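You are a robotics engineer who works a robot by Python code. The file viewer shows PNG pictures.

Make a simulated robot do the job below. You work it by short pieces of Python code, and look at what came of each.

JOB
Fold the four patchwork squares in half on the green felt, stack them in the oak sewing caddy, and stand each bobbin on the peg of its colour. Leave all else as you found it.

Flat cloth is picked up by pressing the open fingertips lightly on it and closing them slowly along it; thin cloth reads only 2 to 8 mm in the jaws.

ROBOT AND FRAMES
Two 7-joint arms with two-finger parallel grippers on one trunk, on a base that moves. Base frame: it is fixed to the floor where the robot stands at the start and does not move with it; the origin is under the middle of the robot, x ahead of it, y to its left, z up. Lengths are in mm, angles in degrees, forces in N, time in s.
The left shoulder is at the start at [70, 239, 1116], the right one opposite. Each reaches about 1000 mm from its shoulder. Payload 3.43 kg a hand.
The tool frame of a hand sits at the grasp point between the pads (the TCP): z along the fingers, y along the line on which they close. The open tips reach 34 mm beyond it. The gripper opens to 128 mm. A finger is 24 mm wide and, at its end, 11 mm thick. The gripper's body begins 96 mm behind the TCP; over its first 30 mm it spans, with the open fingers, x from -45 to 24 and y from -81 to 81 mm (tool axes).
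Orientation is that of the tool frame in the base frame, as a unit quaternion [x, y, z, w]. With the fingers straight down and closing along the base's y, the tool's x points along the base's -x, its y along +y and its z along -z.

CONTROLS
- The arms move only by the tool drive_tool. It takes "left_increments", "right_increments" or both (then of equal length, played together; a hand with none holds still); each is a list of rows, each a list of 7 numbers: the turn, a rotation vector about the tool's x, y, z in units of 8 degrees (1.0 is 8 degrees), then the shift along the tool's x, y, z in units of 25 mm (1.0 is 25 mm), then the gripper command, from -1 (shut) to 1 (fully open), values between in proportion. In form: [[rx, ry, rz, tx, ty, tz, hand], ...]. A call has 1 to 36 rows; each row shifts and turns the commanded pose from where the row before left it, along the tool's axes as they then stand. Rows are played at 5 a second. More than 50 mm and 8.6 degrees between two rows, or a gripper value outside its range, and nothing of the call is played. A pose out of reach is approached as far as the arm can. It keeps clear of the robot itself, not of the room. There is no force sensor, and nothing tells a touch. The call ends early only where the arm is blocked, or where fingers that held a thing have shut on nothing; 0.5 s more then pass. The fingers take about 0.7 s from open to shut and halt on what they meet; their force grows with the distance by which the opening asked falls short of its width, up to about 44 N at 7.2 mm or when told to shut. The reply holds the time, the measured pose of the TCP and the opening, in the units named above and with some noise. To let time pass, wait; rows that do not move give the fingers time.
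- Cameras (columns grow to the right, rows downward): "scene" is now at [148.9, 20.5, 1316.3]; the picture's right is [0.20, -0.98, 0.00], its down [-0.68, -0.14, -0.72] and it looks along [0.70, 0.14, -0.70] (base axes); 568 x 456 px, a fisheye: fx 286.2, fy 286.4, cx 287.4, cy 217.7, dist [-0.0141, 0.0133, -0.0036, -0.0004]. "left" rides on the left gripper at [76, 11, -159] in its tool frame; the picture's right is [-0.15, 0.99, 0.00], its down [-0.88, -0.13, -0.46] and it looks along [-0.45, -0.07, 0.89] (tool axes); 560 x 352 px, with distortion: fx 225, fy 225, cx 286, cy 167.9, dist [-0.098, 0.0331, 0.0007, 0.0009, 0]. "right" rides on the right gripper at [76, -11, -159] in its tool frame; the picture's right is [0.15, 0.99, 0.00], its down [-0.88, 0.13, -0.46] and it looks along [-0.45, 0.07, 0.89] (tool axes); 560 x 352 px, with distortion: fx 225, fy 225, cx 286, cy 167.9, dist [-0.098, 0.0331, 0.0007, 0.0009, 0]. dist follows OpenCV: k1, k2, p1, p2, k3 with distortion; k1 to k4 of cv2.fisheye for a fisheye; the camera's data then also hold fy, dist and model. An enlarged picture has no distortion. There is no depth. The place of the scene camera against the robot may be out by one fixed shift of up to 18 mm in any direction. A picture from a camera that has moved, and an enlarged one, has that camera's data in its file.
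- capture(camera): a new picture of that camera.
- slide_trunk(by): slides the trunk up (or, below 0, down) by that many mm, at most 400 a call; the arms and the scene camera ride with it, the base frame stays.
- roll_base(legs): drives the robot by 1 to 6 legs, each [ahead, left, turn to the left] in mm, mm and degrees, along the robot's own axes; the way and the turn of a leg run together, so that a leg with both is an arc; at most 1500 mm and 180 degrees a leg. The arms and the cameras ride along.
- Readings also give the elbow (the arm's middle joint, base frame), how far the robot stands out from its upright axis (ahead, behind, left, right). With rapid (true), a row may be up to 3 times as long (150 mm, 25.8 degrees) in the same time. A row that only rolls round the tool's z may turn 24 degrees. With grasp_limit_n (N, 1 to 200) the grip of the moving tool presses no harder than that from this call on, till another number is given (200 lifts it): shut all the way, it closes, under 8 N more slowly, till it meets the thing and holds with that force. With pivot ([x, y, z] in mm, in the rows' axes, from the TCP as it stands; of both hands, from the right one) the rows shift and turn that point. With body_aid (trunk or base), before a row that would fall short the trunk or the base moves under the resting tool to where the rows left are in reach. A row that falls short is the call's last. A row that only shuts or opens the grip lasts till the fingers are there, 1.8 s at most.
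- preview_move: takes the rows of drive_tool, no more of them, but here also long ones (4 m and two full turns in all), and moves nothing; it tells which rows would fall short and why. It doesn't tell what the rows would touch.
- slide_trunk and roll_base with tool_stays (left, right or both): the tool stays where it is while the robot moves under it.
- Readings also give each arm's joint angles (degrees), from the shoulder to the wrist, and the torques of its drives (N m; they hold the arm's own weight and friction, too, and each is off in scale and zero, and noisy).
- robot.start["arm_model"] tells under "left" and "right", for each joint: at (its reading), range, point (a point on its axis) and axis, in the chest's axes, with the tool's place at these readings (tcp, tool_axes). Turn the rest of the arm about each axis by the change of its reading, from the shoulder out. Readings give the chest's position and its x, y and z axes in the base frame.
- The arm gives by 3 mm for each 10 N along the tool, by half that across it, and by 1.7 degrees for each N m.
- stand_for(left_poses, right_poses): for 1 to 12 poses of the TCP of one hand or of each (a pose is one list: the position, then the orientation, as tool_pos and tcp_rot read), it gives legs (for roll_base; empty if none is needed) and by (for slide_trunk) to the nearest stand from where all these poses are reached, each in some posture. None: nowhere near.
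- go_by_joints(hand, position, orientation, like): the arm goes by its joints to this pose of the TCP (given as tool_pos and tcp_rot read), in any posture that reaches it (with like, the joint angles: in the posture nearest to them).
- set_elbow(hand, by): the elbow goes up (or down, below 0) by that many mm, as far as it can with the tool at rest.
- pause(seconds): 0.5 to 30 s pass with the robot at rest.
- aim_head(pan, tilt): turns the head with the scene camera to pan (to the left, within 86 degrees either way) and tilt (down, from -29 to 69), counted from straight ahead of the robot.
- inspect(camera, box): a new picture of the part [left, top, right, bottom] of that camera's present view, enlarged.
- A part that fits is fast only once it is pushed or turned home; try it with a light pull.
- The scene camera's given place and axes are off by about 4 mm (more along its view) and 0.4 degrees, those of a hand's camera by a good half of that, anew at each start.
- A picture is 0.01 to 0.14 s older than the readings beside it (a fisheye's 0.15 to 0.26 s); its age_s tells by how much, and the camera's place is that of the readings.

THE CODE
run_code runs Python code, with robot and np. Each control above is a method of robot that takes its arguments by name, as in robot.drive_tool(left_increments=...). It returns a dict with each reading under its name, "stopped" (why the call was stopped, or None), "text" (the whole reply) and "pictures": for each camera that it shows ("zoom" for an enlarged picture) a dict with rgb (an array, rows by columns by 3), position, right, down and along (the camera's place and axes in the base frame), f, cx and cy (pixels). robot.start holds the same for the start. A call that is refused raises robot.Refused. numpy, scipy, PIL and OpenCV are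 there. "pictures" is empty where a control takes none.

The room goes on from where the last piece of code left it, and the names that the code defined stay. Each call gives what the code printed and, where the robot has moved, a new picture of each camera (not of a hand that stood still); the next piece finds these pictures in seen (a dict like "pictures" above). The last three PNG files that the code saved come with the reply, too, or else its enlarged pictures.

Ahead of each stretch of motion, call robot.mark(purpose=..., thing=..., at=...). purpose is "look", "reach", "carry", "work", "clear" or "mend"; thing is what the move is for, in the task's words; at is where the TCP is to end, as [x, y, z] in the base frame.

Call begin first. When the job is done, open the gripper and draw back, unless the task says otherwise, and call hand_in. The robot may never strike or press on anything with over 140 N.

Request:
begin()

```text
The code runs in /workdir/runs/start0.
time_s: 0.0
left_tool_pos: [442.4, 368.5, 993.9]
left_tcp_rot: [0.0, 1.0, 0.0, -0.001]
left_finger_gap: 128.0
left_joint angles: [111.6, 70.2, -94.9, 127.2, 105.2, -97.8, 57.7]
left_joint torques: [16.27, -5.01, 9.75, -3.24, 0.04, 0.03, 0.13]
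left_elbow: [234.0, 632.0, 1178.0]
right_tool_pos: [513.4, -97.8, 962.0]
right_tcp_rot: [0.002, 1.0, 0.0, 0.0]
right_finger_gap: 128.0
right_joint angles: [94.9, 30.6, -82.3, 115.7, -81.9, 97.2, -93.9]
right_joint torques: [36.02, 0.49, 6.79, -0.74, -0.03, -0.18, 0.06]
right_elbow: [454.0, -429.0, 1153.0]
trunk travel left (down, up): [-596.0, 344.0]
robot x, y, heading: [0.7, 0.9, -0.1]
stands out: [560.0, 300.0, 710.0, 500.0]
chest position: [4.0, 1.2, 1115.2]
chest axes: [[1.0, 0.0, -0.0036], [0.0, 1.0, -0.0011], [0.0036, 0.0011, 1.0]]
head pan, tilt: [11.5, 43.8]
at 0 s; pictures: scene, right, left
```

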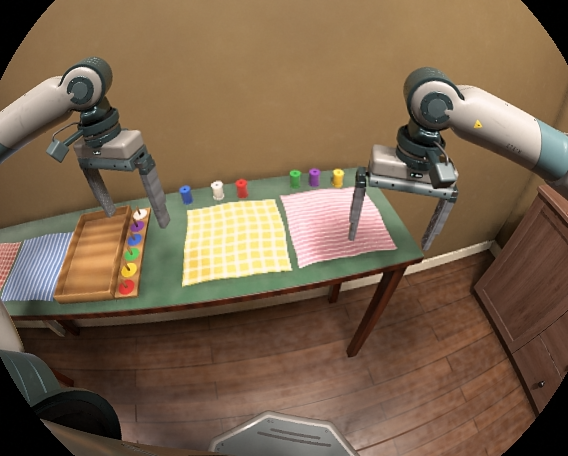

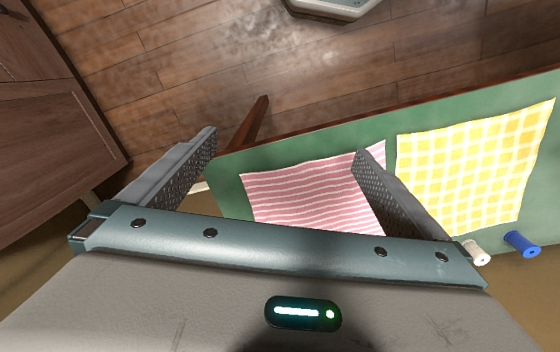

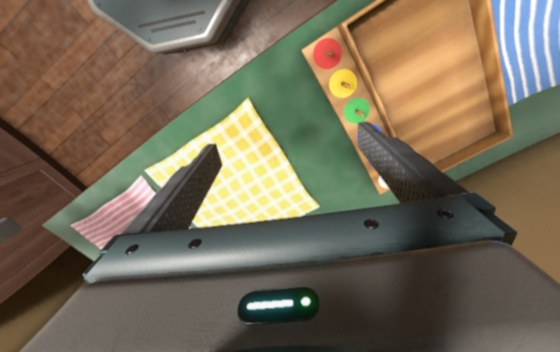

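```python
import json
s=robot.start
for k,v in s.items():
    if k=='pictures':
        for c,p in v.items():
            print(c,{kk:(vv if kk!='rgb' else vv.shape) for kk,vv in p.items()})
    elif k!='text': print(k,v)
from PIL import Image
im=Image.fromarray(s['pictures']['scene']['rgb']).resize((568*3,456*3),Image.LANCZOS); im.save('a.png')
print([m for m in dir(robot) if not m.startswith('_')])
```

```text
stopped None
time_s 0.0
left_tool_pos [442.4, 368.5, 993.9]
left_tcp_rot [0.0, 1.0, 0.0, -0.001]
left_finger_gap 128.0
left_joint angles [111.6, 70.2, -94.9, 127.2, 105.2, -97.8, 57.7]
left_joint torques [16.27, -5.01, 9.75, -3.24, 0.04, 0.03, 0.13]
left_elbow [234.0, 632.0, 1178.0]
right_tool_pos [513.4, -97.8, 962.0]
right_tcp_rot [0.002, 1.0, 0.0, 0.0]
right_finger_gap 128.0
right_joint angles [94.9, 30.6, -82.3, 115.7, -81.9, 97.2, -93.9]
right_joint torques [36.02, 0.49, 6.79, -0.74, -0.03, -0.18, 0.06]
right_elbow [454.0, -429.0, 1153.0]
trunk travel left (down, up) [-596.0, 344.0]
robot x, y, heading [0.7, 0.9, -0.1]
stands out [560.0, 300.0, 710.0, 500.0]
chest position [4.0, 1.2, 1115.2]
chest axes [[1.0, 0.0, -0.0036], [0.0, 1.0, -0.0011], [0.0036, 0.0011, 1.0]]
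head pan, tilt [11.5, 43.8]
scene {'position': array([ 148.9,   20.5, 1316.3]), 'right': array([ 1.993e-01, -9.799e-01,  3.000e-04]), 'down': array([-0.6815, -0.1389, -0.7185]), 'along': array([ 0.7042,  0.143 , -0.6955]), 'f': 286.2, 'cx': 287.4, 'cy': 217.7, 'fy': 286.4, 'dist': array([-0.0141,  0.0133, -0.0036, -0.0004]), 'model': 'fisheye', 'age_s': 0.234, 'rgb': (456, 568, 3)}
right {'position': array([ 436.8, -109.8, 1122. ]), 'right': array([-1.429e-01,  9.897e-01,  9.000e-04]), 'down': array([0.8813, 0.1269, 0.4552]), 'along': array([ 0.4504,  0.0658, -0.8904]), 'f': 225.0, 'cx': 286.0, 'cy': 167.9, 'fy': 225.0, 'dist': array([-0.098 ,  0.0331,  0.0007,  0.0009,  0.    ]), 'model': 'radial', 'age_s': 0.049, 'rgb': (352, 560, 3)}
left {'position': array([ 365.3,  379.4, 1153.3]), 'right': array([ 1.471e-01,  9.891e-01, -9.000e-04]), 'down': array([ 0.8815, -0.1308,  0.4539]), 'along': array([ 0.4488, -0.0675, -0.8911]), 'f': 225.0, 'cx': 286.0, 'cy': 167.9, 'fy': 225.0, 'dist': array([-0.098 ,  0.0331,  0.0007,  0.0009,  0.    ]), 'model': 'radial', 'age_s': 0.015, 'rgb': (352, 560, 3)}
arm_model {'left': {'at': [111.65, 70.2, -94.91, 127.2, 105.15, -97.81, 57.72], 'range': [[-66.0, 170.0], [-23.0, 147.0], [-147.0, 147.0], [2.0, 144.0], [-164.0, 164.0], [-115.0, 115.0], [-172.0, 172.0]], 'point': [[65.9, 162.1, 0.8], [65.9, 238.3, 0.9], [106.4, 359.2, 17.2], [230.1, 630.3, 64.1], [312.9, 557.8, 87.5], [433.9, 366.0, 119.0], [434.2, 366.1, 64.0]], 'axis': [[0.0, -1.0, -0.0011], [-0.3723, -0.001, 0.9281], [-0.3144, -0.9407, -0.1271], [0.2962, 0.03, -0.9546], [-0.5284, 0.8378, -0.1376], [-0.8454, -0.5341, -0.0053], [-0.0055, -0.0013, 1.0]], 'slides': [False, False, False, False, False, False, False], 'tcp': [435.2, 366.4, -117.0], 'tool_axes': [[-1.0, -0.0001, -0.0055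], [-0.0001, 1.0, 0.0013], [0.0055, 0.0013, -1.0]]}, 'right': {'at': [94.91, 30.57, -82.34, 115.74, -81.9, 97.16, -93.88], 'range': [[-66.0, 170.0], [-23.0, 147.0], [-147.0, 147.0], [2.0, 144.0], [-164.0, 164.0], [-115.0, 115.0], [-172.0, 172.0]], 'point': [[66.0, -164.5, 0.4], [66.0, -240.6, 0.3], [176.2, -306.0, 10.2], [449.3, -430.7, 38.9], [488.9, -327.0, 57.4], [504.8, -100.5, 86.7], [505.1, -100.4, 31.7]], 'axis': [[0.0, -1.0, -0.0011], [0.0893, 0.0011, -0.996], [0.8576, -0.5087, 0.0763], [-0.156, -0.1158, 0.9809], [0.0691, 0.9894, 0.1278], [-0.9975, 0.0705, -0.0066], [0.0068, 0.0026, -1.0]], 'slides': [False, False, False, False, False, False, False], 'tcp': [506.4, -99.9, -149.3], 'tool_axes': [[-1.0, 0.0029, -0.0068], [0.0028, 1.0, 0.0027], [0.0068, 0.0026, -1.0]]}}
['Refused', 'start']
at 0 s; pictures: a.png
```

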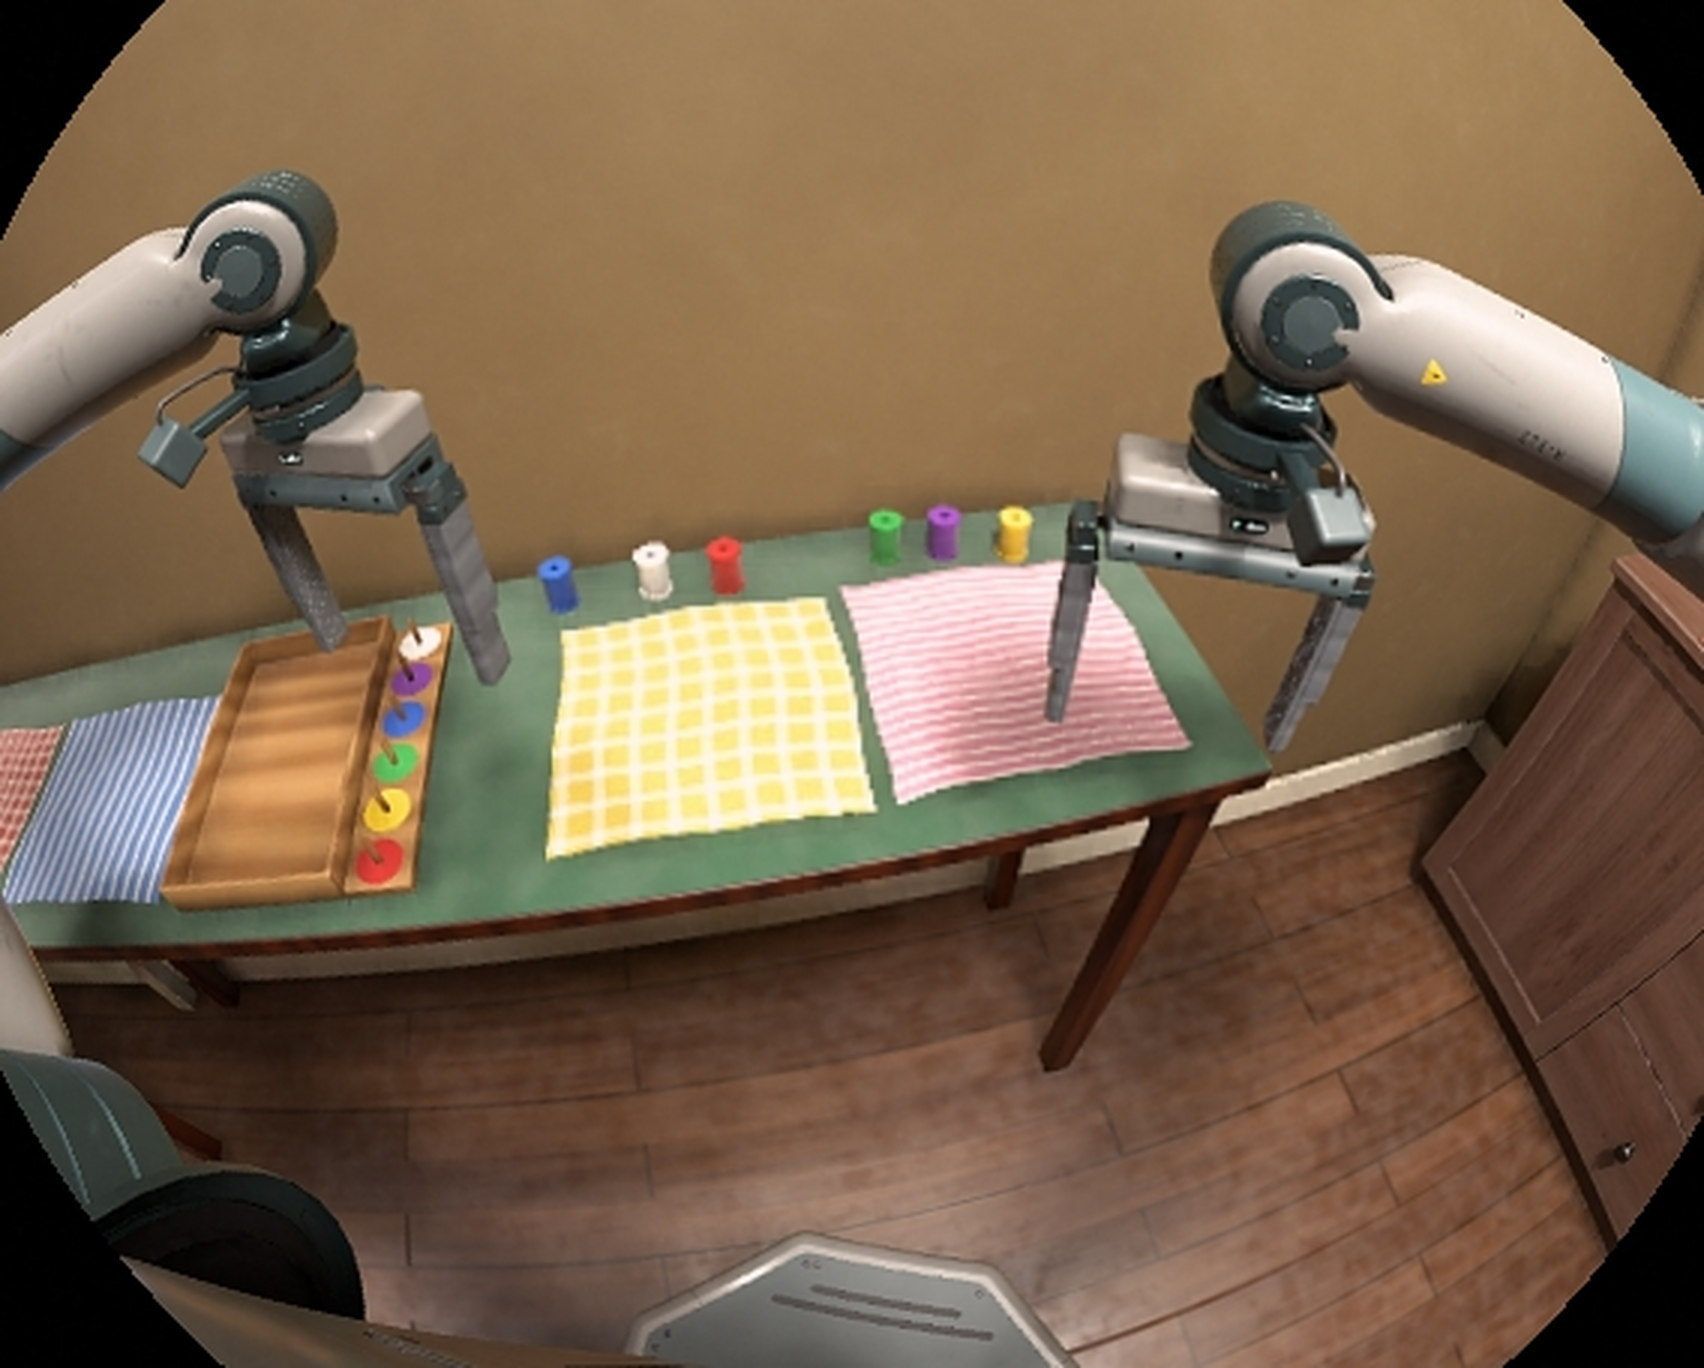

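```python
import cv2
from scipy.spatial.transform import Rotation as Rot
def ray(p,u,v):
    model=p.get('model')
    fy=p.get('fy',p['f'])
    K=np.array([[p['f'],0,p['cx']],[0,fy,p['cy']],[0,0,1.]])
    pt=np.array([[[u,v]]],float)
    if model=='fisheye':
        xd=(u-p['cx'])/p['f']; yd=(v-p['cy'])/fy
        rd=np.hypot(xd,yd); k=p['dist']; th=rd
        for i in range(30):
            f=th*(1+k[0]*th**2+k[1]*th**4+k[2]*th**6+k[3]*th**8)-rd
            df=1+3*k[0]*th**2+5*k[1]*th**4+7*k[2]*th**6+9*k[3]*th**8
            th-=f/df
        s=np.sin(th)/max(rd,1e-9)
        c=np.array([xd*s,yd*s,np.cos(th)])
    elif model=='radial':
        x,y=cv2.undistortPointsIter(pt,K,np.array(p['dist'],float),None,None,(3,100,1e-9))[0,0]
        c=np.array([x,y,1.])
    else:
        c=np.array([(u-p['cx'])/p['f'],(v-p['cy'])/fy,1.])
    d=c[0]*np.array(p['right'])+c[1]*np.array(p['down'])+c[2]*np.array(p['along'])
    return np.array(p['position'],float),d/np.linalg.norm(d)
def onz(p,u,v,z):
    o,d=ray(p,u,v); return o+d*(z-o[2])/d[2]
def proj(p,X):
    X=np.atleast_2d(np.array(X,float))-p['position']
    c=np.stack([X@p['right'],X@p['down'],X@p['along']],1)
    fy=p.get('fy',p['f']); model=p.get('model')
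    if model=='fisheye':
        r=np.hypot(c[:,0],c[:,1]); th=np.arctan2(r,c[:,2]); k=p['dist']
        td=th*(1+k[0]*th**2+k[1]*th**4+k[2]*th**6+k[3]*th**8)
        x=c[:,0]/np.maximum(r,1e-9)*td; y=c[:,1]/np.maximum(r,1e-9)*td
    else:
        x=c[:,0]/c[:,2]; y=c[:,1]/c[:,2]
        if model=='radial':
            k1,k2,p1,p2,k3=p['dist']; r2=x*x+y*y; g=1+k1*r2+k2*r2**2+k3*r2**3
            x,y=x*g+2*p1*x*y+p2*(r2+2*x*x), y*g+p1*(r2+2*y*y)+2*p2*x*y
    return np.stack([x*p['f']+p['cx'],y*fy+p['cy']],1)
def tri(*obs):
    A=np.zeros((3,3)); b=np.zeros(3); rs=[]
    for p,u,v in obs:
        o,d=ray(p,u,v); M=np.eye(3)-np.outer(d,d); A+=M; b+=M@o; rs.append((o,M))
    X=np.linalg.solve(A,b)
    return X.round(1),[round(float(np.linalg.norm(M@(X-o))),1) for o,M in rs]
def save(p,name,scale=1):
    im=Image.fromarray(p['rgb'] if isinstance(p,dict) else p)
    if scale!=1: im=im.resize((int(im.width*scale),int(im.height*scale)),Image.LANCZOS)
    im.save(name)
S0=robot.start['pictures']
z1=robot.inspect(camera='scene',box=[40,190,170,320])['pictures']['zoom']
z2=robot.inspect(camera='scene',box=[170,160,300,290])['pictures']['zoom']
z3=robot.inspect(camera='scene',box=[270,150,430,290])['pictures']['zoom']
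print({k:(v if k!='rgb' else v.shape) for k,v in z1.items()})
```

```text
{'position': array([ 148.9,   20.5, 1316.3]), 'right': array([ 1.993e-01, -9.799e-01,  3.000e-04]), 'down': array([-0.6815, -0.1389, -0.7185]), 'along': array([ 0.7042,  0.143 , -0.6955]), 'f': 686.3, 'cx': 867.8, 'cy': 150.0, 'age_s': 0.234, 'rgb': (568, 568, 3)}
at 0 s; pictures: 002_zoom.png, 003_zoom.png, 004_zoom.png
```

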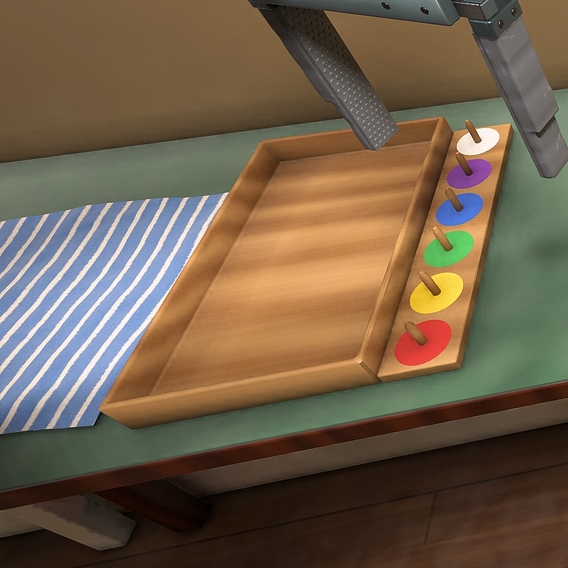

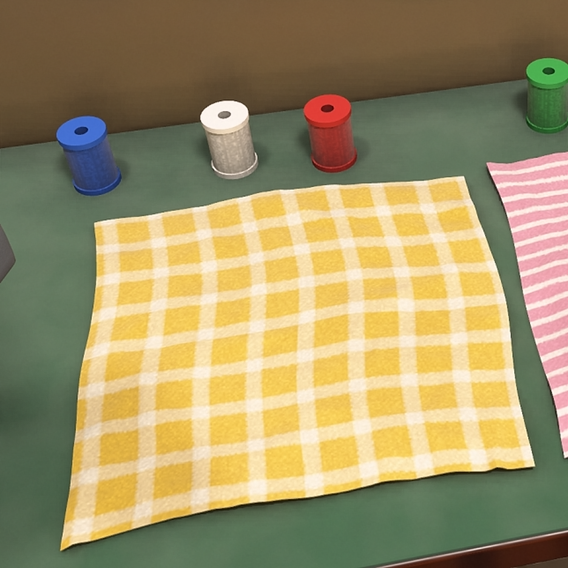

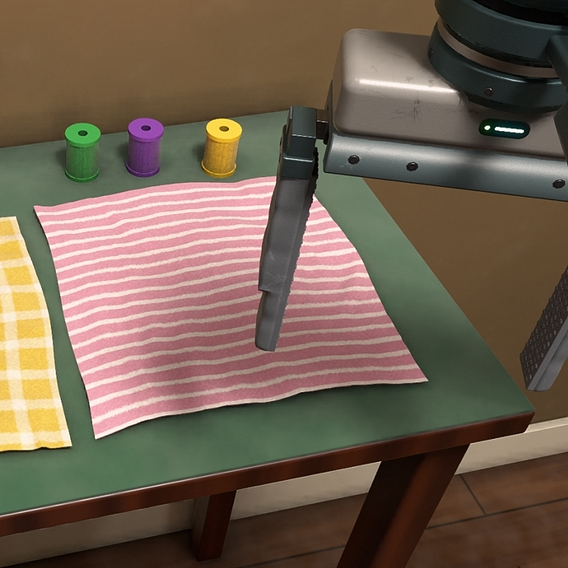

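```python
zr1=robot.inspect(camera='right',box=[380,80,560,270])['pictures']['zoom']
zl1=robot.inspect(camera='left',box=[130,80,330,240])['pictures']['zoom']
zl2=robot.inspect(camera='left',box=[290,0,530,210])['pictures']['zoom']
for z in (zr1,zl1,zl2): print({k:(v if k!='rgb' else v.shape) for k,v in z.items()})
```

```text
{'position': array([ 436.8, -109.8, 1122. ]), 'right': array([-1.429e-01,  9.897e-01,  9.000e-04]), 'down': array([0.8813, 0.1269, 0.4552]), 'along': array([ 0.4504,  0.0658, -0.8904]), 'f': 387.9, 'cx': 9.9, 'cy': 162.6, 'age_s': 0.049, 'rgb': (350, 560, 3)}
{'position': array([ 365.3,  379.4, 1153.3]), 'right': array([ 1.471e-01,  9.891e-01, -9.000e-04]), 'down': array([ 0.8815, -0.1308,  0.4539]), 'along': array([ 0.4488, -0.0675, -0.8911]), 'f': 466.4, 'cx': 404.6, 'cy': 192.9, 'age_s': 0.015, 'rgb': (350, 560, 3)}
{'position': array([ 365.3,  379.4, 1153.3]), 'right': array([ 1.471e-01,  9.891e-01, -9.000e-04]), 'down': array([ 0.8815, -0.1308,  0.4539]), 'along': array([ 0.4488, -0.0675, -0.8911]), 'f': 350.6, 'cx': 72.4, 'cy': 279.7, 'age_s': 0.015, 'rgb': (350, 560, 3)}
at 0 s; pictures: 005_zoom.png, 006_zoom.png, 007_zoom.png
```

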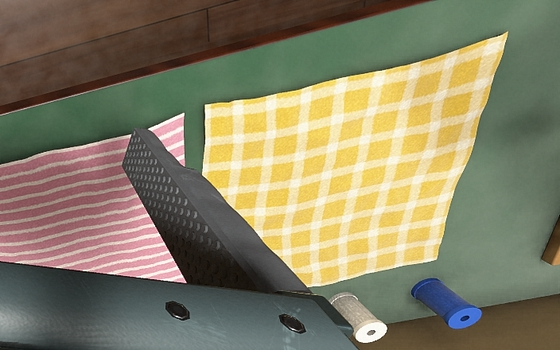

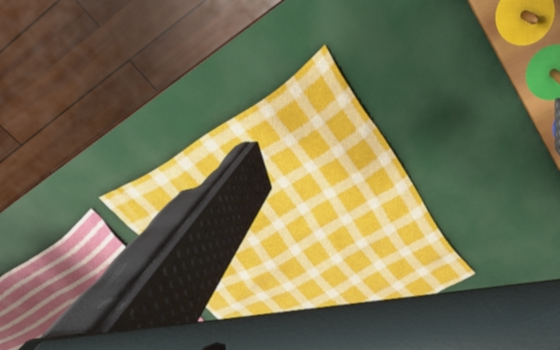

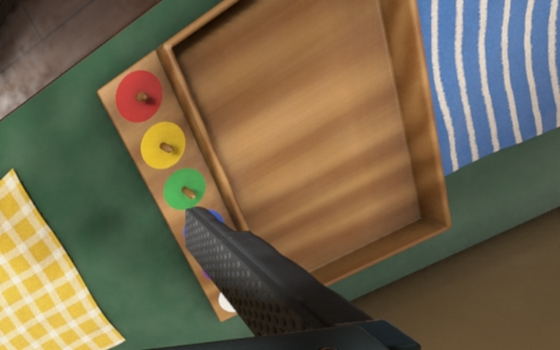

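```python
print('NL',tri((zr1,508,31),(zl1,325,44.5)),tri((zr1,508,31),(zl1,325,44.5),(z2,61,550)))
print('NR',tri((zr1,204,104),(zl1,99,198)),tri((zr1,204,104),(zl1,99,198),(z2,535,466)))
print('FL',tri((zr1,437,260),(zl1,475,273)),tri((zr1,437,260),(zl1,475,273),(z2,94.5,222.5)))
print('pinkNL',tri((zr1,184,112),(zl1,93,208)),tri((zr1,184,112),(zl1,93,208),(z3,96,439)))
print('blue top',tri((zr1,463,318),(z2,81.5,130.5)))
print('white top',tri((zr1,371,332),(z2,224.5,115)))
print('pegboard NR',tri((zl2,97,92),(z1,461,360)))
print('red disc',tri((zl2,139,96),(z1,423,342)))
print('yel disc',tri((zl2,163,145),(z1,436,293)))
print('green disc',tri((zl2,184,189),(z1,448,247)))
print('caddy FL top',tri((zl2,451,228),(z1,261,141)))
```

```text
NL (array([421.5, 310.1, 782.2]), [4.9, 4.9]) (array([420.7, 313. , 783.5]), [6.0, 5.2, 4.8])
NR (array([519.9,  80.1, 784.3]), [3.4, 3.4]) (array([519.7,  82.1, 785.2]), [3.7, 3.9, 2.7])
FL (array([656.7, 407.1, 781.2]), [5.3, 5.3]) (array([655.9, 409.6, 783.3]), [5.4, 6.6, 5.5])
pinkNL (array([530.7,  66.8, 780.3]), [3.6, 3.6]) (array([530.8,  68. , 781.3]), [3.4, 4.3, 2.0])
blue top (array([714.9, 445.7, 813.8]), [0.4, 0.4])
white top (array([748.5, 352.6, 816.2]), [0.6, 0.6])
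pegboard NR (array([360.9, 401.9, 803.4]), [0.6, 0.6])
red disc (array([368.2, 438.2, 808.2]), [1.9, 1.9])
yel disc (array([411.6, 456.9, 810.4]), [1.6, 1.6])
green disc (array([454.2, 473.6, 816.3]), [0.5, 0.5])
caddy FL top (array([512.9, 700.5, 853.2]), [2.6, 2.6])
at 0 s; pictures: none, as the robot has not moved
```

```python
def ortho(p,z,cx,cy,ang,w,h,res=1.0,grid=50,name=None):
    # top view: up = table 'ahead' dir, left = table 'left'. returns image
    a=np.radians(ang); ex=np.array([np.cos(a),np.sin(a)]); ey=np.array([-np.sin(a),np.cos(a)])
    U,V=np.meshgrid(np.arange(int(w/res)),np.arange(int(h/res)))
    tx=cx+h/2-V*res; ty=cy+w/2-U*res
    P=np.stack([tx*ex[0]+ty*ey[0],tx*ex[1]+ty*ey[1],np.full(tx.shape,float(z))],-1)
    q=proj(p,P.reshape(-1,3)).reshape(P.shape[0],P.shape[1],2).astype(np.float32)
    im=cv2.remap(p['rgb'],q[...,0],q[...,1],cv2.INTER_CUBIC).copy()
    if grid:
        ov=im.copy()
        for gx in range(int(np.ceil((cx-h/2)/grid))*grid,int(cx+h/2),grid):
            v=int(round((cx+h/2-gx)/res)); cv2.line(ov,(0,v),(im.shape[1],v),(0,255,255),1)
        for gy in range(int(np.ceil((cy-w/2)/grid))*grid,int(cy+w/2),grid):
            u=int(round((cy+w/2-gy)/res)); cv2.line(ov,(u,0),(u,im.shape[0]),(0,255,255),1)
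        im=cv2.addWeighted(ov,0.35,im,0.65,0)
        for gx in range(int(np.ceil((cx-h/2)/grid))*grid,int(cx+h/2),grid):
            v=int(round((cx+h/2-gx)/res)); cv2.putText(im,str(gx),(2,v-2),0,0.4,(255,255,255),1)
        for gy in range(int(np.ceil((cy-w/2)/grid))*grid,int(cy+w/2),grid):
            u=int(round((cy+w/2-gy)/res)); cv2.putText(im,str(gy),(u+2,12),0,0.4,(255,255,255),1)
    if name: Image.fromarray(im).save(name)
    return im
ortho(S0['scene'],780,600,200,23,1600,700,1.0,name='o.png')
robot.mark(purpose='look',thing='patchwork squares',at=[442,368,994])
r=robot.aim_head(pan=55,tilt=40)
print(r['text'])
S1=r['pictures']['scene'] if 'scene' in r['pictures'] else robot.capture(camera='scene')['pictures']['scene']
save(S1,'a.png',2.5)
```

```text
time_s: 1.5
left_tool_pos: [442.7, 368.3, 993.7]
left_tcp_rot: [0.0, 1.0, -0.001, -0.002]
left_finger_gap: 128.0
left_joint angles: [111.6, 70.2, -94.9, 127.1, 105.2, -97.8, 57.7]
left_joint torques: [16.42, -4.61, 9.86, -3.54, -0.01, -0.02, 0.16]
left_elbow: [235.0, 631.0, 1178.0]
right_tool_pos: [513.7, -98.1, 962.2]
right_tcp_rot: [0.002, 1.0, 0.0, -0.001]
right_finger_gap: 128.0
right_joint angles: [94.9, 30.6, -82.3, 115.6, -81.8, 97.2, -94.0]
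right_joint torques: [35.7, 1.0, 6.88, -0.69, -0.04, -0.17, 0.06]
right_elbow: [454.0, -429.0, 1153.0]
trunk travel left (down, up): [-596.0, 344.0]
robot x, y, heading: [0.7, 0.9, -0.1]
stands out: [560.0, 300.0, 710.0, 500.0]
chest position: [4.0, 1.2, 1115.2]
chest axes: [[1.0, 0.0, -0.0036], [0.0, 1.0, -0.0011], [0.0036, 0.0011, 1.0]]
head pan, tilt: [55.0, 39.9]
at 2 s; pictures: scene, o.png, a.png
```

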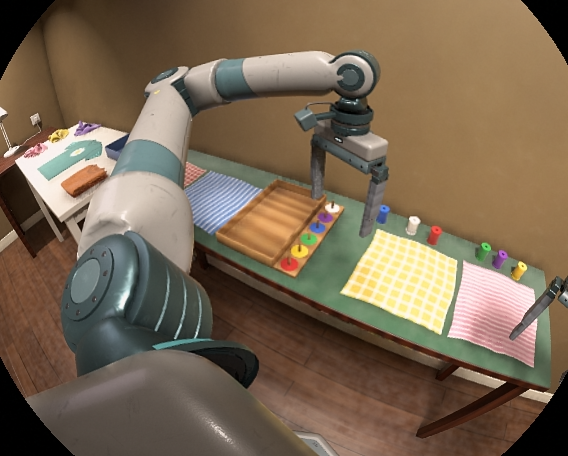

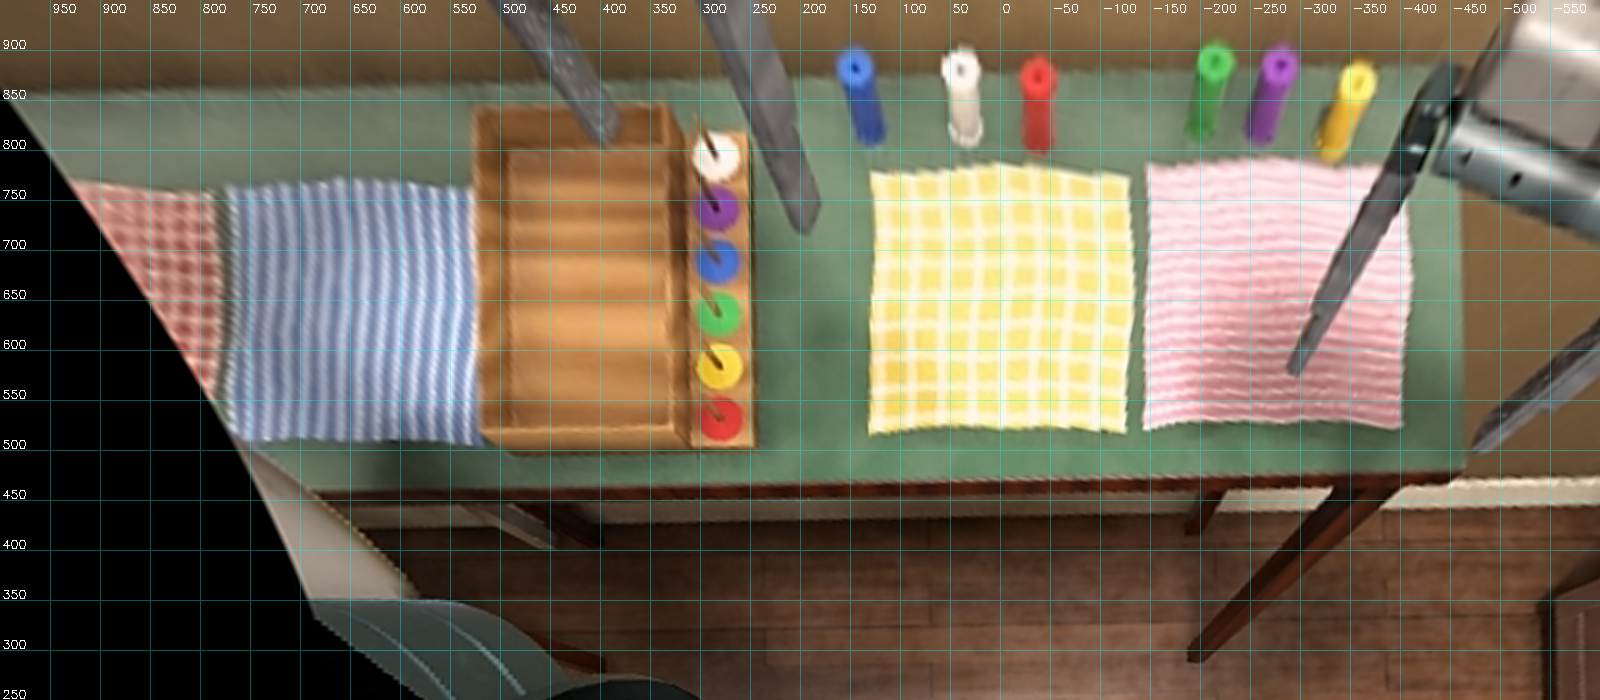

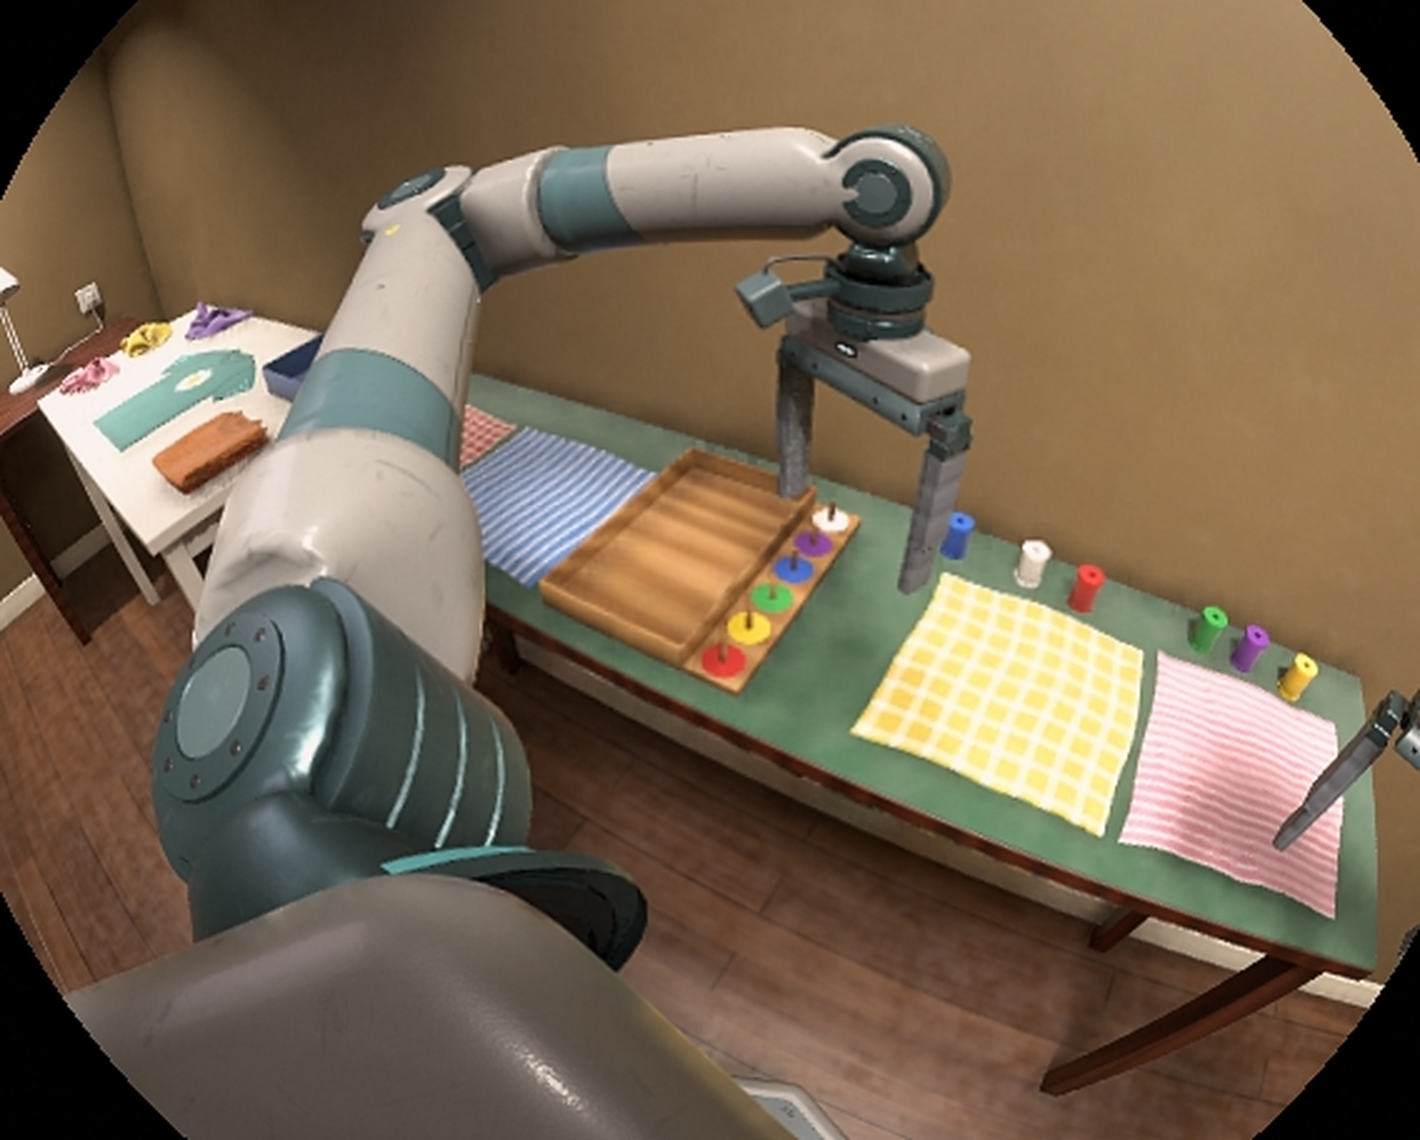

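```python
P0=S0['scene']
def toT(X,ang=None):
    a=np.radians(ANG if ang is None else ang); X=np.array(X,float)
    return np.array([X[0]*np.cos(a)+X[1]*np.sin(a),-X[0]*np.sin(a)+X[1]*np.cos(a),X[2]])
def fromT(X):
    a=np.radians(ANG); X=np.array(X,float)
    return np.array([X[0]*np.cos(a)-X[1]*np.sin(a),X[0]*np.sin(a)+X[1]*np.cos(a),X[2]])
# front edge of the table
A=onz(z1,0,490,780);B=onz(z1,567,381,780);C=onz(z3,0,516,780);D=onz(z3,533,412,780)
print(A,B,C,D)
d=A-D; print('angle',np.degrees(np.arctan2(-d[0],d[1])))
ANG=21.7
for n,(u,v,z) in dict(cab_floor=(1415/3,880/3,0),cab_floor2=(1610/3,1255/3,0),leg=(1050/3,1068/3,0),backleg=(997/3,908/3,0),wallcorner=(1478/3,745/3,0),basefront=(810/3,1235/3,250),leftleg=(215/3,1160/3,0)).items():
    print(n,toT(onz(P0,u,v,z)).round())
for n,(u,v,z) in dict(wt_corner=(155/2.5,548/2.5,760),wt_far=(38/2.5,402/2.5,760),wt_leg=(155/2.5,603/2.5,0)).items():
    print(n,toT(onz(S1,u,v,z)).round())
for z in (700,800,900,1000): print('cab top',z,toT(onz(P0,1615/3,568/3,z)).round())
print('wall',toT(onz(z2,0,148,780)).round(),toT(onz(z3,0,146,780)).round(), 'front',toT(A).round(),toT(D).round())
z4=robot.inspect(camera='scene',box=[0,100,180,280])['pictures']['zoom']
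z5=robot.inspect(camera='scene',box=[170,140,360,290])['pictures']['zoom']
```

```text
[207.31648752 690.08164973 780.        ] [370.5572398  321.25570071 780.        ] [459.30779985 121.83521068 780.        ] [ 620.48966964 -239.1347157   780.        ]
angle 23.972175016947194
cab_floor [  646. -1251.     0.]
cab_floor2 [ -236. -1297.     0.]
leg [ 508. -402.    0.]
backleg [ 816. -395.    0.]
wallcorner [  914. -1668.     0.]
basefront [284.   0. 250.]
leftleg [ 445. 1044.    0.]
wt_corner [ 203. 1137.  760.]
wt_far [ 143. 2427.  760.]
wt_leg [ 178. 2292.    0.]
cab top 700 [  751. -1425.   700.]
cab top 800 [  653. -1199.   800.]
cab top 900 [ 555. -974.  900.]
cab top 1000 [ 457. -749. 1000.]
wall [865. 220. 780.] [ 882. -112.  780.] front [448. 565. 780.] [ 488. -452.  780.]
at 2 s; pictures: 011_zoom.png, 012_zoom.png
```

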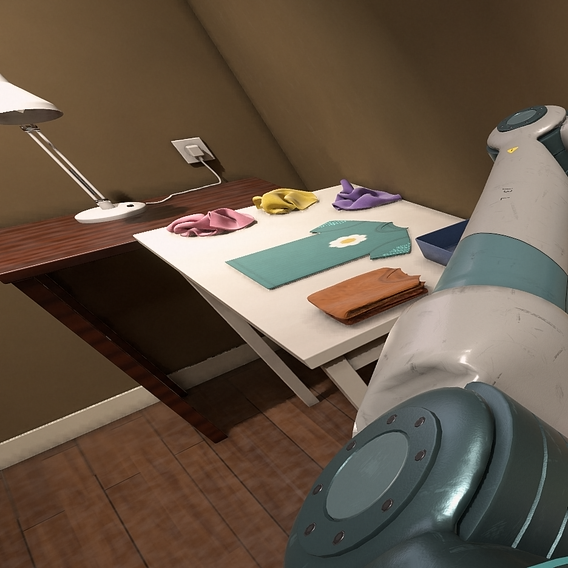

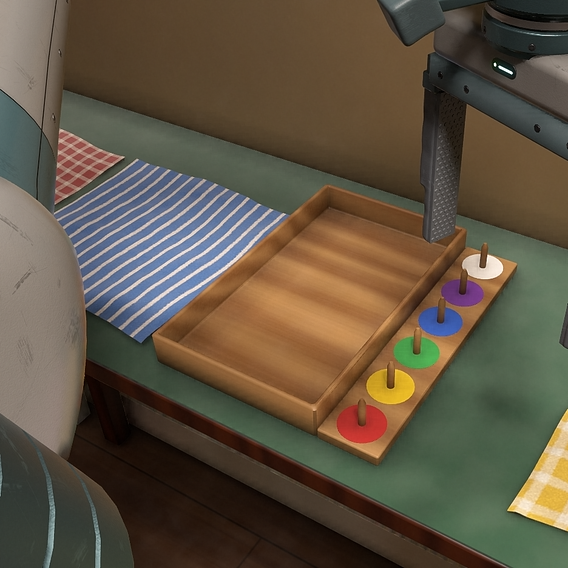

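```python
ANG=24.0
RT=Rot.from_euler('z',ANG,degrees=True)
R0=Rot.from_quat([0,1,0,0])
def ori(yaw=0,tilt=0,side=0):
    # yaw about up (table frame); tilt>0: fingers point toward tool -x (ahead when yaw 0); side>0: fingers point to tool +y
    return Rot.from_euler('z',ANG+yaw,degrees=True)*R0*Rot.from_euler('y',-tilt,degrees=True)*Rot.from_euler('x',-side,degrees=True)
def pose(t,R): return list(map(float,fromT(t)))+list(map(float,R.as_quat()))
print((RT.inv()*ori(0,45)).apply([0,0,1]))
for n,p,pts in (('yellow',z2,[(61,550),(535,466),(464,177),(94.5,222.5)]),('pink',z3,[(96,439),(428,381),(34,206)])):
    print(n,[toT(onz(p,u,v,783)).round() for u,v in pts])
for n,p,(u,v) in (('blue',z2,(81.5,130.5)),('white',z2,(224.5,115)),('red',z2,(327,107)),('green',z3,(82.5,133)),('purple',z3,(146,128)),('yellow',z3,(223,129))):
    print(n,toT(onz(p,u,v,822)).round())
print('blue',[toT(onz(z5,u,v,783)).round() for u,v in [(141,343),(138,160)]],'red FR',toT(onz(z5,124,157,783)).round())
L=[pose([765,-180,815],ori()),pose([765,95,815],ori()),pose([540,-180,805],ori(0,50)),pose([540,95,805],ori(0,50))]
Rr=[pose([765,-390,815],ori()),pose([765,-115,815],ori()),pose([540,-390,805],ori(0,50)),pose([540,-115,805],ori(0,50))]
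print(robot.stand_for(left_poses=L,right_poses=Rr)['text'])
```

```text
[ 7.07106781e-01  2.12431979e-17 -7.07106781e-01]
yellow [array([513., 120., 783.]), array([ 511., -135.,  783.]), array([ 764., -142.,  783.]), array([771., 113., 783.])]
pink [array([ 513., -152.,  783.]), array([ 511., -408.,  783.]), array([ 775., -161.,  783.])]
blue [824. 114. 822.]
white [820.  17. 822.]
red [814. -54. 822.]
green [ 823. -217.  822.]
purple [ 818. -277.  822.]
yellow [ 801. -346.  822.]
blue [array([511., 504., 783.]), array([770., 748., 783.])] red FR [766. 769. 783.]
legs: [[300.0, 75.0, 0.0]]
by: 200.0
at 2 s; pictures: scene
```

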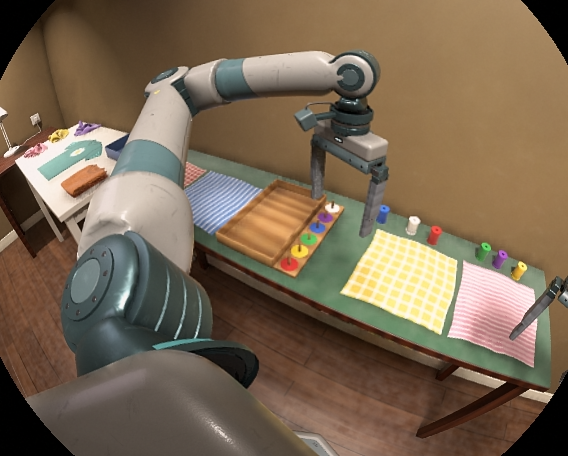

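```python
from scipy.optimize import least_squares
AM=robot.start['arm_model']
def fk(h,q,full=False):
    m=AM[h]; R=np.eye(3); t=np.zeros(3); pts=[]
    for i in range(7):
        a=np.array(m['axis'][i]); a=a/np.linalg.norm(a); p=np.array(m['point'][i])
        pts.append(R@p+t)
        Ri=Rot.from_rotvec(a*np.radians(q[i]-m['at'][i])).as_matrix()
        t=t+R@(p-Ri@p); R=R@Ri
    P=R@np.array(m['tcp'])+t; Q=R@np.array(m['tool_axes']).T
    return (P,Q,pts) if full else (P,Q)
def ik(h,t,R,base,q0,chz=1115):
    # t in table frame, base=(tx,ty) heading = ANG
    P=np.array([t[0]-base[0]-4,t[1]-base[1],t[2]-chz]); Q=(RT.inv()*R).as_matrix()
    rg=np.array(AM[h]['range'])
    def f(q):
        p,r=fk(h,q)
        return np.r_[(p-P),Rot.from_matrix(r@Q.T).as_rotvec()*300,(q-q0)*0.02]
    s=least_squares(f,np.clip(q0,rg[:,0]+4,rg[:,1]-4),bounds=(rg[:,0]+3,rg[:,1]-3))
    return s.x,np.linalg.norm(s.fun[:6])
for bx in (60,100):
  for h,ys in (('left',(-180,95)),('right',(-390,-160,-115))):
    for y in ys:
        q=np.array(AM[h]['at'])
        for t,R in (([765,y,815],ori()),([650,y,900],ori(0,25)),([540,y,805],ori(0,50))):
            q,e=ik(h,t,R,(bx,-147),q)
            print(bx,h,t,q.round(),round(e,1),'elbow',fk(h,q,True)[2][3].round())
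```

```text
60 left [765, -180, 815] [  89.    3. -100.   61.   94.  -81.   58.] 0.0 elbow [495. 230. -12.]
60 left [650, -180, 900] [ 96.  13. -97. 110.  69. -86.  99.] 0.0 elbow [489. 303.  40.]
60 left [540, -180, 805] [  82.    3. -114.  130.   30. -110.  129.] 0.0 elbow [490. 229. -69.]
60 left [765, 95, 815] [  90.   34. -101.   78.   92.  -80.   44.] 0.0 elbow [440. 449.  -5.]
60 left [650, 95, 900] [ 93.  52. -95. 125.  66. -80.  76.] 0.0 elbow [357. 554.  16.]
60 left [540, 95, 805] [ 10.  36. -29. 141.   6. -90.  45.] 49.1 elbow [ 156.  479. -344.]
60 right [765, -390, 815] [  84.   34.  -90.   78.  -94.   86. -136.] 0.0 elbow [ 437. -453.  -36.]
60 right [650, -390, 900] [  85.   51.  -85.  125. -115.   86. -107.] 0.0 elbow [ 358. -555.  -19.]
60 right [540, -390, 805] [  58.   56.  -85.  141. -161.   85.  -95.] 56.7 elbow [ 293. -578. -136.]
60 right [765, -160, 815] [  85.    9.  -91.   66.  -94.   86. -123.] 0.0 elbow [ 492. -278.  -39.]
60 right [650, -160, 900] [  88.   19.  -89.  114. -116.   93.  -86.] 0.0 elbow [ 481. -351.   -8.]
60 right [540, -160, 805] [  80.   10. -114.  136. -154.  112.  -54.] 0.0 elbow [ 484. -284.  -87.]
60 right [765, -115, 815] [  85.    3.  -92.   61.  -94.   86. -122.] 0.0 elbow [ 494. -234.  -38.]
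60 right [650, -115, 900] [  89.   13.  -90.  109. -115.   93.  -85.] 0.0 elbow [ 491. -306.   -4.]
60 right [540, -115, 805] [  80.    3. -112.  130. -151.  112.  -53.] 0.0 elbow [ 487. -237.  -85.]
100 left [765, -180, 815] [  89.    7. -100.   73.   92.  -80.   66.] 0.0 elbow [495. 256.  -9.]
100 left [650, -180, 900] [ 96.  13. -97. 116.  69. -88. 105.] 0.0 elbow [489. 299.  43.]
100 left [540, -180, 805] [  87.   -4. -120.  134.   36. -112.  142.] 0.0 elbow [490. 178. -37.]
100 left [765, 95, 815] [  90.   38. -101.   88.   91.  -79.   50.] 0.0 elbow [424. 475.  -2.]
100 left [650, 95, 900] [ 94.  54. -95. 132.  66. -82.  81.] 0.0 elbow [345. 564.  17.]
100 left [540, 95, 805] [ -3.  21. -14. 141.   1. -85.  25.] 81.0 elbow [  77.  387. -402.]
100 right [765, -390, 815] [  84.   38.  -90.   88.  -95.   86. -130.] 0.0 elbow [ 421. -480.  -37.]
100 right [650, -390, 900] [  85.   54.  -85.  132. -115.   88. -102.] 0.0 elbow [ 346. -566.  -18.]
100 right [540, -390, 805] [  -5.   17.    2.  141. -161.   85. -169.] 88.7 elbow [  65. -363. -412.]
100 right [765, -160, 815] [  84.   13.  -91.   77.  -95.   86. -115.] 0.0 elbow [ 489. -303.  -40.]
100 right [650, -160, 900] [  89.   19.  -89.  121. -115.   96.  -80.] 0.0 elbow [ 482. -349.   -7.]
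100 right [540, -160, 805] [  88.    0. -124.  140. -146.  112.  -36.] 0.0 elbow [ 494. -216.  -31.]
100 right [765, -115, 815] [  84.    7.  -92.   73.  -94.   86. -114.] 0.0 elbow [ 493. -261.  -40.]
100 right [650, -115, 900] [  89.   13.  -90.  116. -115.   96.  -78.] 0.0 elbow [ 491. -303.   -2.]
100 right [540, -115, 805] [  87.   -4. -120.  134. -143.  112.  -38.] 0.0 elbow [ 490. -180.  -37.]
at 2 s; pictures: none, as the robot has not moved
```

```python
for bx,dz,tl in ((30,0,40),(30,100,45),(50,130,45)):
  print('--',bx,dz,tl)
  for h,ys in (('left',(-180,95)),('right',(-390,-115))):
    for y in ys:
        q=np.array(AM[h]['at'])
        for t,R in (([765,y,815],ori()),([650,y,900],ori(0,tl/2)),([535,y,805],ori(0,tl))):
            q,e=ik(h,t,R,(bx,-147),q,1115+dz)
            print(h,t,q.round(),round(e,1),'elbow',fk(h,q,True)[2][3].round())
```

```text
-- 30 0 40
left [765, -180, 815] [  88.   -0. -100.   50.   95.  -81.   50.] 0.0 elbow [494. 203. -16.]
left [650, -180, 900] [ 96.  13. -97. 101.  75. -82.  90.] 0.0 elbow [489. 300.  46.]
left [535, -180, 805] [  85.    7. -109.  126.   40.  -99.  122.] 0.0 elbow [492. 263. -49.]
left [765, 95, 815] [  89.   30. -100.   69.   93.  -80.   39.] 0.0 elbow [453. 425.  -7.]
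left [650, 95, 900] [ 95.  49. -96. 116.  74. -79.  69.] 0.0 elbow [373. 538.  25.]
left [535, 95, 805] [ 60.  56. -83. 141.  27. -87.  84.] 15.7 elbow [ 301.  574. -129.]
right [765, -390, 815] [  84.   30.  -90.   69.  -93.   86. -141.] 0.0 elbow [ 450. -429.  -36.]
right [650, -390, 900] [  87.   48.  -86.  116. -109.   85. -113.] 0.0 elbow [ 374. -540.  -11.]
right [535, -390, 805] [  79.   55. -106.  141. -153.   82.  -84.] 16.0 elbow [ 333. -572.  -61.]
right [765, -115, 815] [  85.   -0.  -92.   50.  -93.   86. -129.] 0.0 elbow [ 493. -206.  -37.]
right [650, -115, 900] [  90.   13.  -89.  101. -110.   90.  -92.] 0.0 elbow [ 491. -303.    2.]
right [535, -115, 805] [  78.    9. -103.  126. -143.  104.  -64.] 0.0 elbow [ 484. -276.  -91.]
-- 30 100 45
left [765, -180, 815] [  80.   -3. -103.   43.   92.  -75.   47.] 0.0 elbow [485. 182. -77.]
left [650, -180, 900] [  86.   12. -100.  101.   61.  -81.   93.] 0.0 elbow [490. 298. -36.]
left [535, -180, 805] [  71.    7. -115.  119.   21. -100.  120.] 0.0 elbow [ 468.  263. -150.]
left [765, 95, 815] [  82.   28. -102.   64.   90.  -72.   37.] 0.0 elbow [455. 409. -62.]
left [650, 95, 900] [ 83.  48. -97. 115.  59. -74.  73.] 0.0 elbow [371. 538. -41.]
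left [535, 95, 805] [  58.   54. -102.  135.    3.  -80.   97.] 0.0 elbow [ 297.  566. -153.]
right [765, -390, 815] [  77.   28.  -93.   64.  -96.   77. -143.] 0.0 elbow [ 450. -414.  -86.]
right [650, -390, 900] [  76.   49.  -88.  115. -123.   78. -110.] 0.0 elbow [ 366. -540.  -71.]
right [535, -390, 805] [  50.   55.  -83.  134. -161.   80.  -98.] 45.6 elbow [ 277. -573. -171.]
right [765, -115, 815] [  77.   -3.  -95.   43.  -96.   78. -133.] 0.0 elbow [ 482. -185.  -93.]
right [650, -115, 900] [  80.   13.  -93.  101. -123.   87.  -90.] 0.0 elbow [ 485. -303.  -73.]
right [535, -115, 805] [  68.    8. -112.  119. -161.  101.  -63.] 0.0 elbow [ 460. -273. -168.]
-- 50 130 45
left [765, -180, 815] [  78.   -1. -103.   48.   90.  -73.   51.] 0.0 elbow [483. 195. -93.]
left [650, -180, 900] [  83.   12. -101.  103.   57.  -81.   96.] 0.0 elbow [487. 298. -59.]
left [535, -180, 805] [  67.    6. -117.  118.   17. -101.  122.] 0.0 elbow [ 457.  258. -177.]
left [765, 95, 815] [  79.   29. -103.   68.   88.  -70.   40.] 0.0 elbow [448. 419. -77.]
left [650, 95, 900] [ 79.  49. -97. 118.  54. -73.  75.] 0.0 elbow [364. 542. -60.]
left [535, 95, 805] [  53.   53. -104.  134.   -3.  -80.   99.] 0.0 elbow [ 287.  564. -173.]
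right [765, -390, 815] [  75.   30.  -94.   68.  -98.   75. -140.] 0.0 elbow [ 441. -424. -101.]
right [650, -390, 900] [  73.   49.  -89.  118. -127.   77. -107.] 0.0 elbow [ 357. -544.  -88.]
right [535, -390, 805] [ -11.   18.   -1.  133. -161.   76. -169.] 54.3 elbow [  23. -371. -407.]
right [765, -115, 815] [  75.   -1.  -96.   48.  -97.   76. -129.] 0.0 elbow [ 479. -200. -110.]
right [650, -115, 900] [  77.   13.  -94.  103. -126.   87.  -87.] 0.0 elbow [ 480. -304.  -95.]
right [535, -115, 805] [  69.    5. -119.  118. -161.  100.  -56.] 0.0 elbow [ 462. -252. -165.]
at 2 s; pictures: none, as the robot has not moved
```

```python
ST=dict(r)
def upd(r):
    global ST
    for k,v in r.items():
        if k not in('pictures','text'): ST[k]=v
    return r
def brief(r=None):
    s=ST
    print('t',s['time_s'],'stopped',s.get('stopped'),'base',toT(list(s['robot x, y, heading'][:2])+[0])[:2].round(1),s['robot x, y, heading'][2],'chest z',s['chest position'][2])
    for h in('left','right'):
        R=RT.inv()*Rot.from_quat(s[h+'_tcp_rot'])
        print(' ',h,toT(s[h+'_tool_pos']).round(1),'z',R.apply([0,0,1]).round(3),'y',R.apply([0,1,0]).round(3),'gap',s[h+'_finger_gap'],'q',s[h+'_joint angles'],'tq',s[h+'_joint torques'])
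def leg_to(tx,ty,head=None):
    head=ANG if head is None else head
    x,y,h=ST['robot x, y, heading']; d=fromT([tx,ty,0])[:2]-[x,y]; dt=head-h
    a=np.radians(h+dt/2); k=np.sinc(np.radians(dt)/2/np.pi)
    return [float((d[0]*np.cos(a)+d[1]*np.sin(a))/k),float((-d[0]*np.sin(a)+d[1]*np.cos(a))/k),float(dt)]
lg=leg_to(50,-147); print(lg)
robot.mark(purpose='reach',thing='pink patchwork square',at=list(map(float,fromT([560,-245,962]))))
r=upd(robot.roll_base(legs=[lg])); brief()
r=upd(robot.aim_head(pan=0,tilt=45)); brief()
```

```text
[79.29888206314325, -135.0516496903566, 24.1]
t 3.6 stopped None base [  47.8 -144.3] 24.0 chest z 1115.2
  left [492.  223.4 993.7] z [-0.004 -0.001 -1.   ] y [-0.     1.    -0.001] gap 128.0 q [111.6, 70.1, -94.9, 127.1, 105.2, -97.8, 57.7] tq [17.01, -3.76, 9.81, -2.96, 0.06, -0.02, 0.16]
  right [ 563.1 -242.9  961.9] z [-0.002  0.    -1.   ] y [0.004 1.    0.   ] gap 128.0 q [94.9, 30.6, -82.4, 115.6, -81.8, 97.2, -94.0] tq [35.95, 0.79, 6.9, -0.11, 0.03, -0.19, 0.1]
t 5.2 stopped None base [  47.9 -144.5] 24.0 chest z 1115.2
  left [491.5 223.7 993.7] z [-0.004 -0.001 -1.   ] y [-0.     1.    -0.001] gap 128.0 q [111.6, 70.2, -94.9, 127.1, 105.2, -97.8, 57.7] tq [16.61, -4.55, 9.67, -3.42, 0.04, 0.03, 0.13]
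  right [ 562.7 -242.5  962.2] z [-0.002  0.    -1.   ] y [0.002 1.    0.   ] gap 128.0 q [94.9, 30.6, -82.3, 115.6, -81.8, 97.2, -94.0] tq [35.69, 0.87, 6.85, -0.71, -0.04, -0.16, 0.05]
at 5 s; pictures: scene, right, left
```

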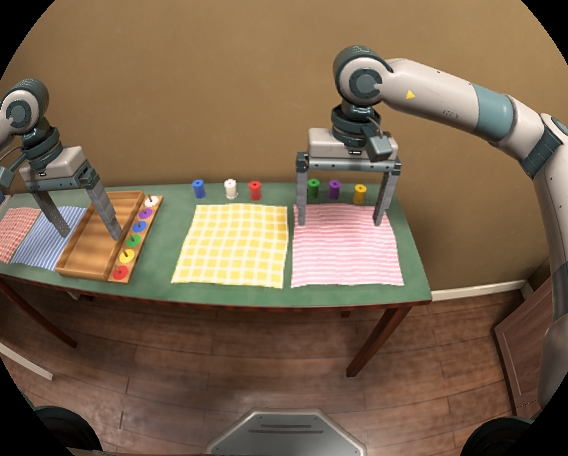

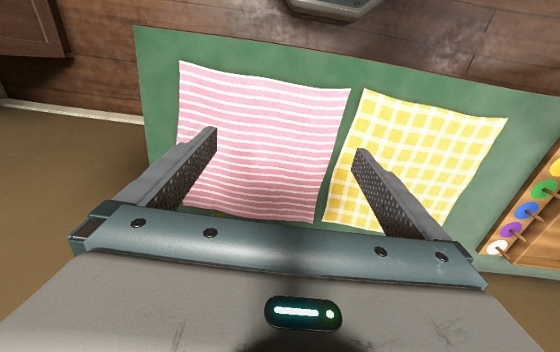

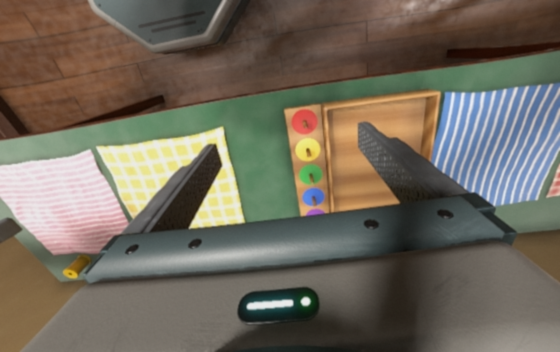

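```python
def zoom(cam,box):
    p=robot.inspect(camera=cam,box=[int(b) for b in box])['pictures']['zoom']; p['cam']=cam; p['st']=dict(ST); return p
def zoom_at(cam,t,half=30,ref=None):
    p=ref or robot.capture(camera=cam)['pictures'][cam]
    u,v=proj(p,fromT(t))[0]; H,W=p['rgb'].shape[:2]
    hx=half; hy=half*H/W
    u=np.clip(u,hx,W-hx); v=np.clip(v,hy,H-hy)
    return zoom(cam,[u-hx,v-hy,u+hx,v+hy])
def sheet(ps,name,cols=2,scale=1):
    ims=[p['rgb'] if isinstance(p,dict) else p for p in ps]
    H=max(i.shape[0] for i in ims); W=max(i.shape[1] for i in ims)
    rows=(len(ims)+cols-1)//cols
    out=np.zeros((rows*H,cols*W,3),np.uint8)
    for k,i in enumerate(ims): out[k//cols*H:k//cols*H+i.shape[0],k%cols*W:k%cols*W+i.shape[1]]=i
    save(out,name,scale); return W,H
a1=zoom('scene',[280,170,420,305]); a2=zoom('scene',[160,170,300,305])
a3=zoom('right',[120,20,370,230]); a4=zoom('right',[310,70,560,270])
a5=zoom('left',[0,115,250,285]); a6=zoom('left',[250,70,470,225])
print(sheet([a1,a2],'a.png'),sheet([a3,a4,a5,a6],'b.png'))
```

```text
(568, 568) (560, 350)
at 5 s; pictures: a.png, b.png
```

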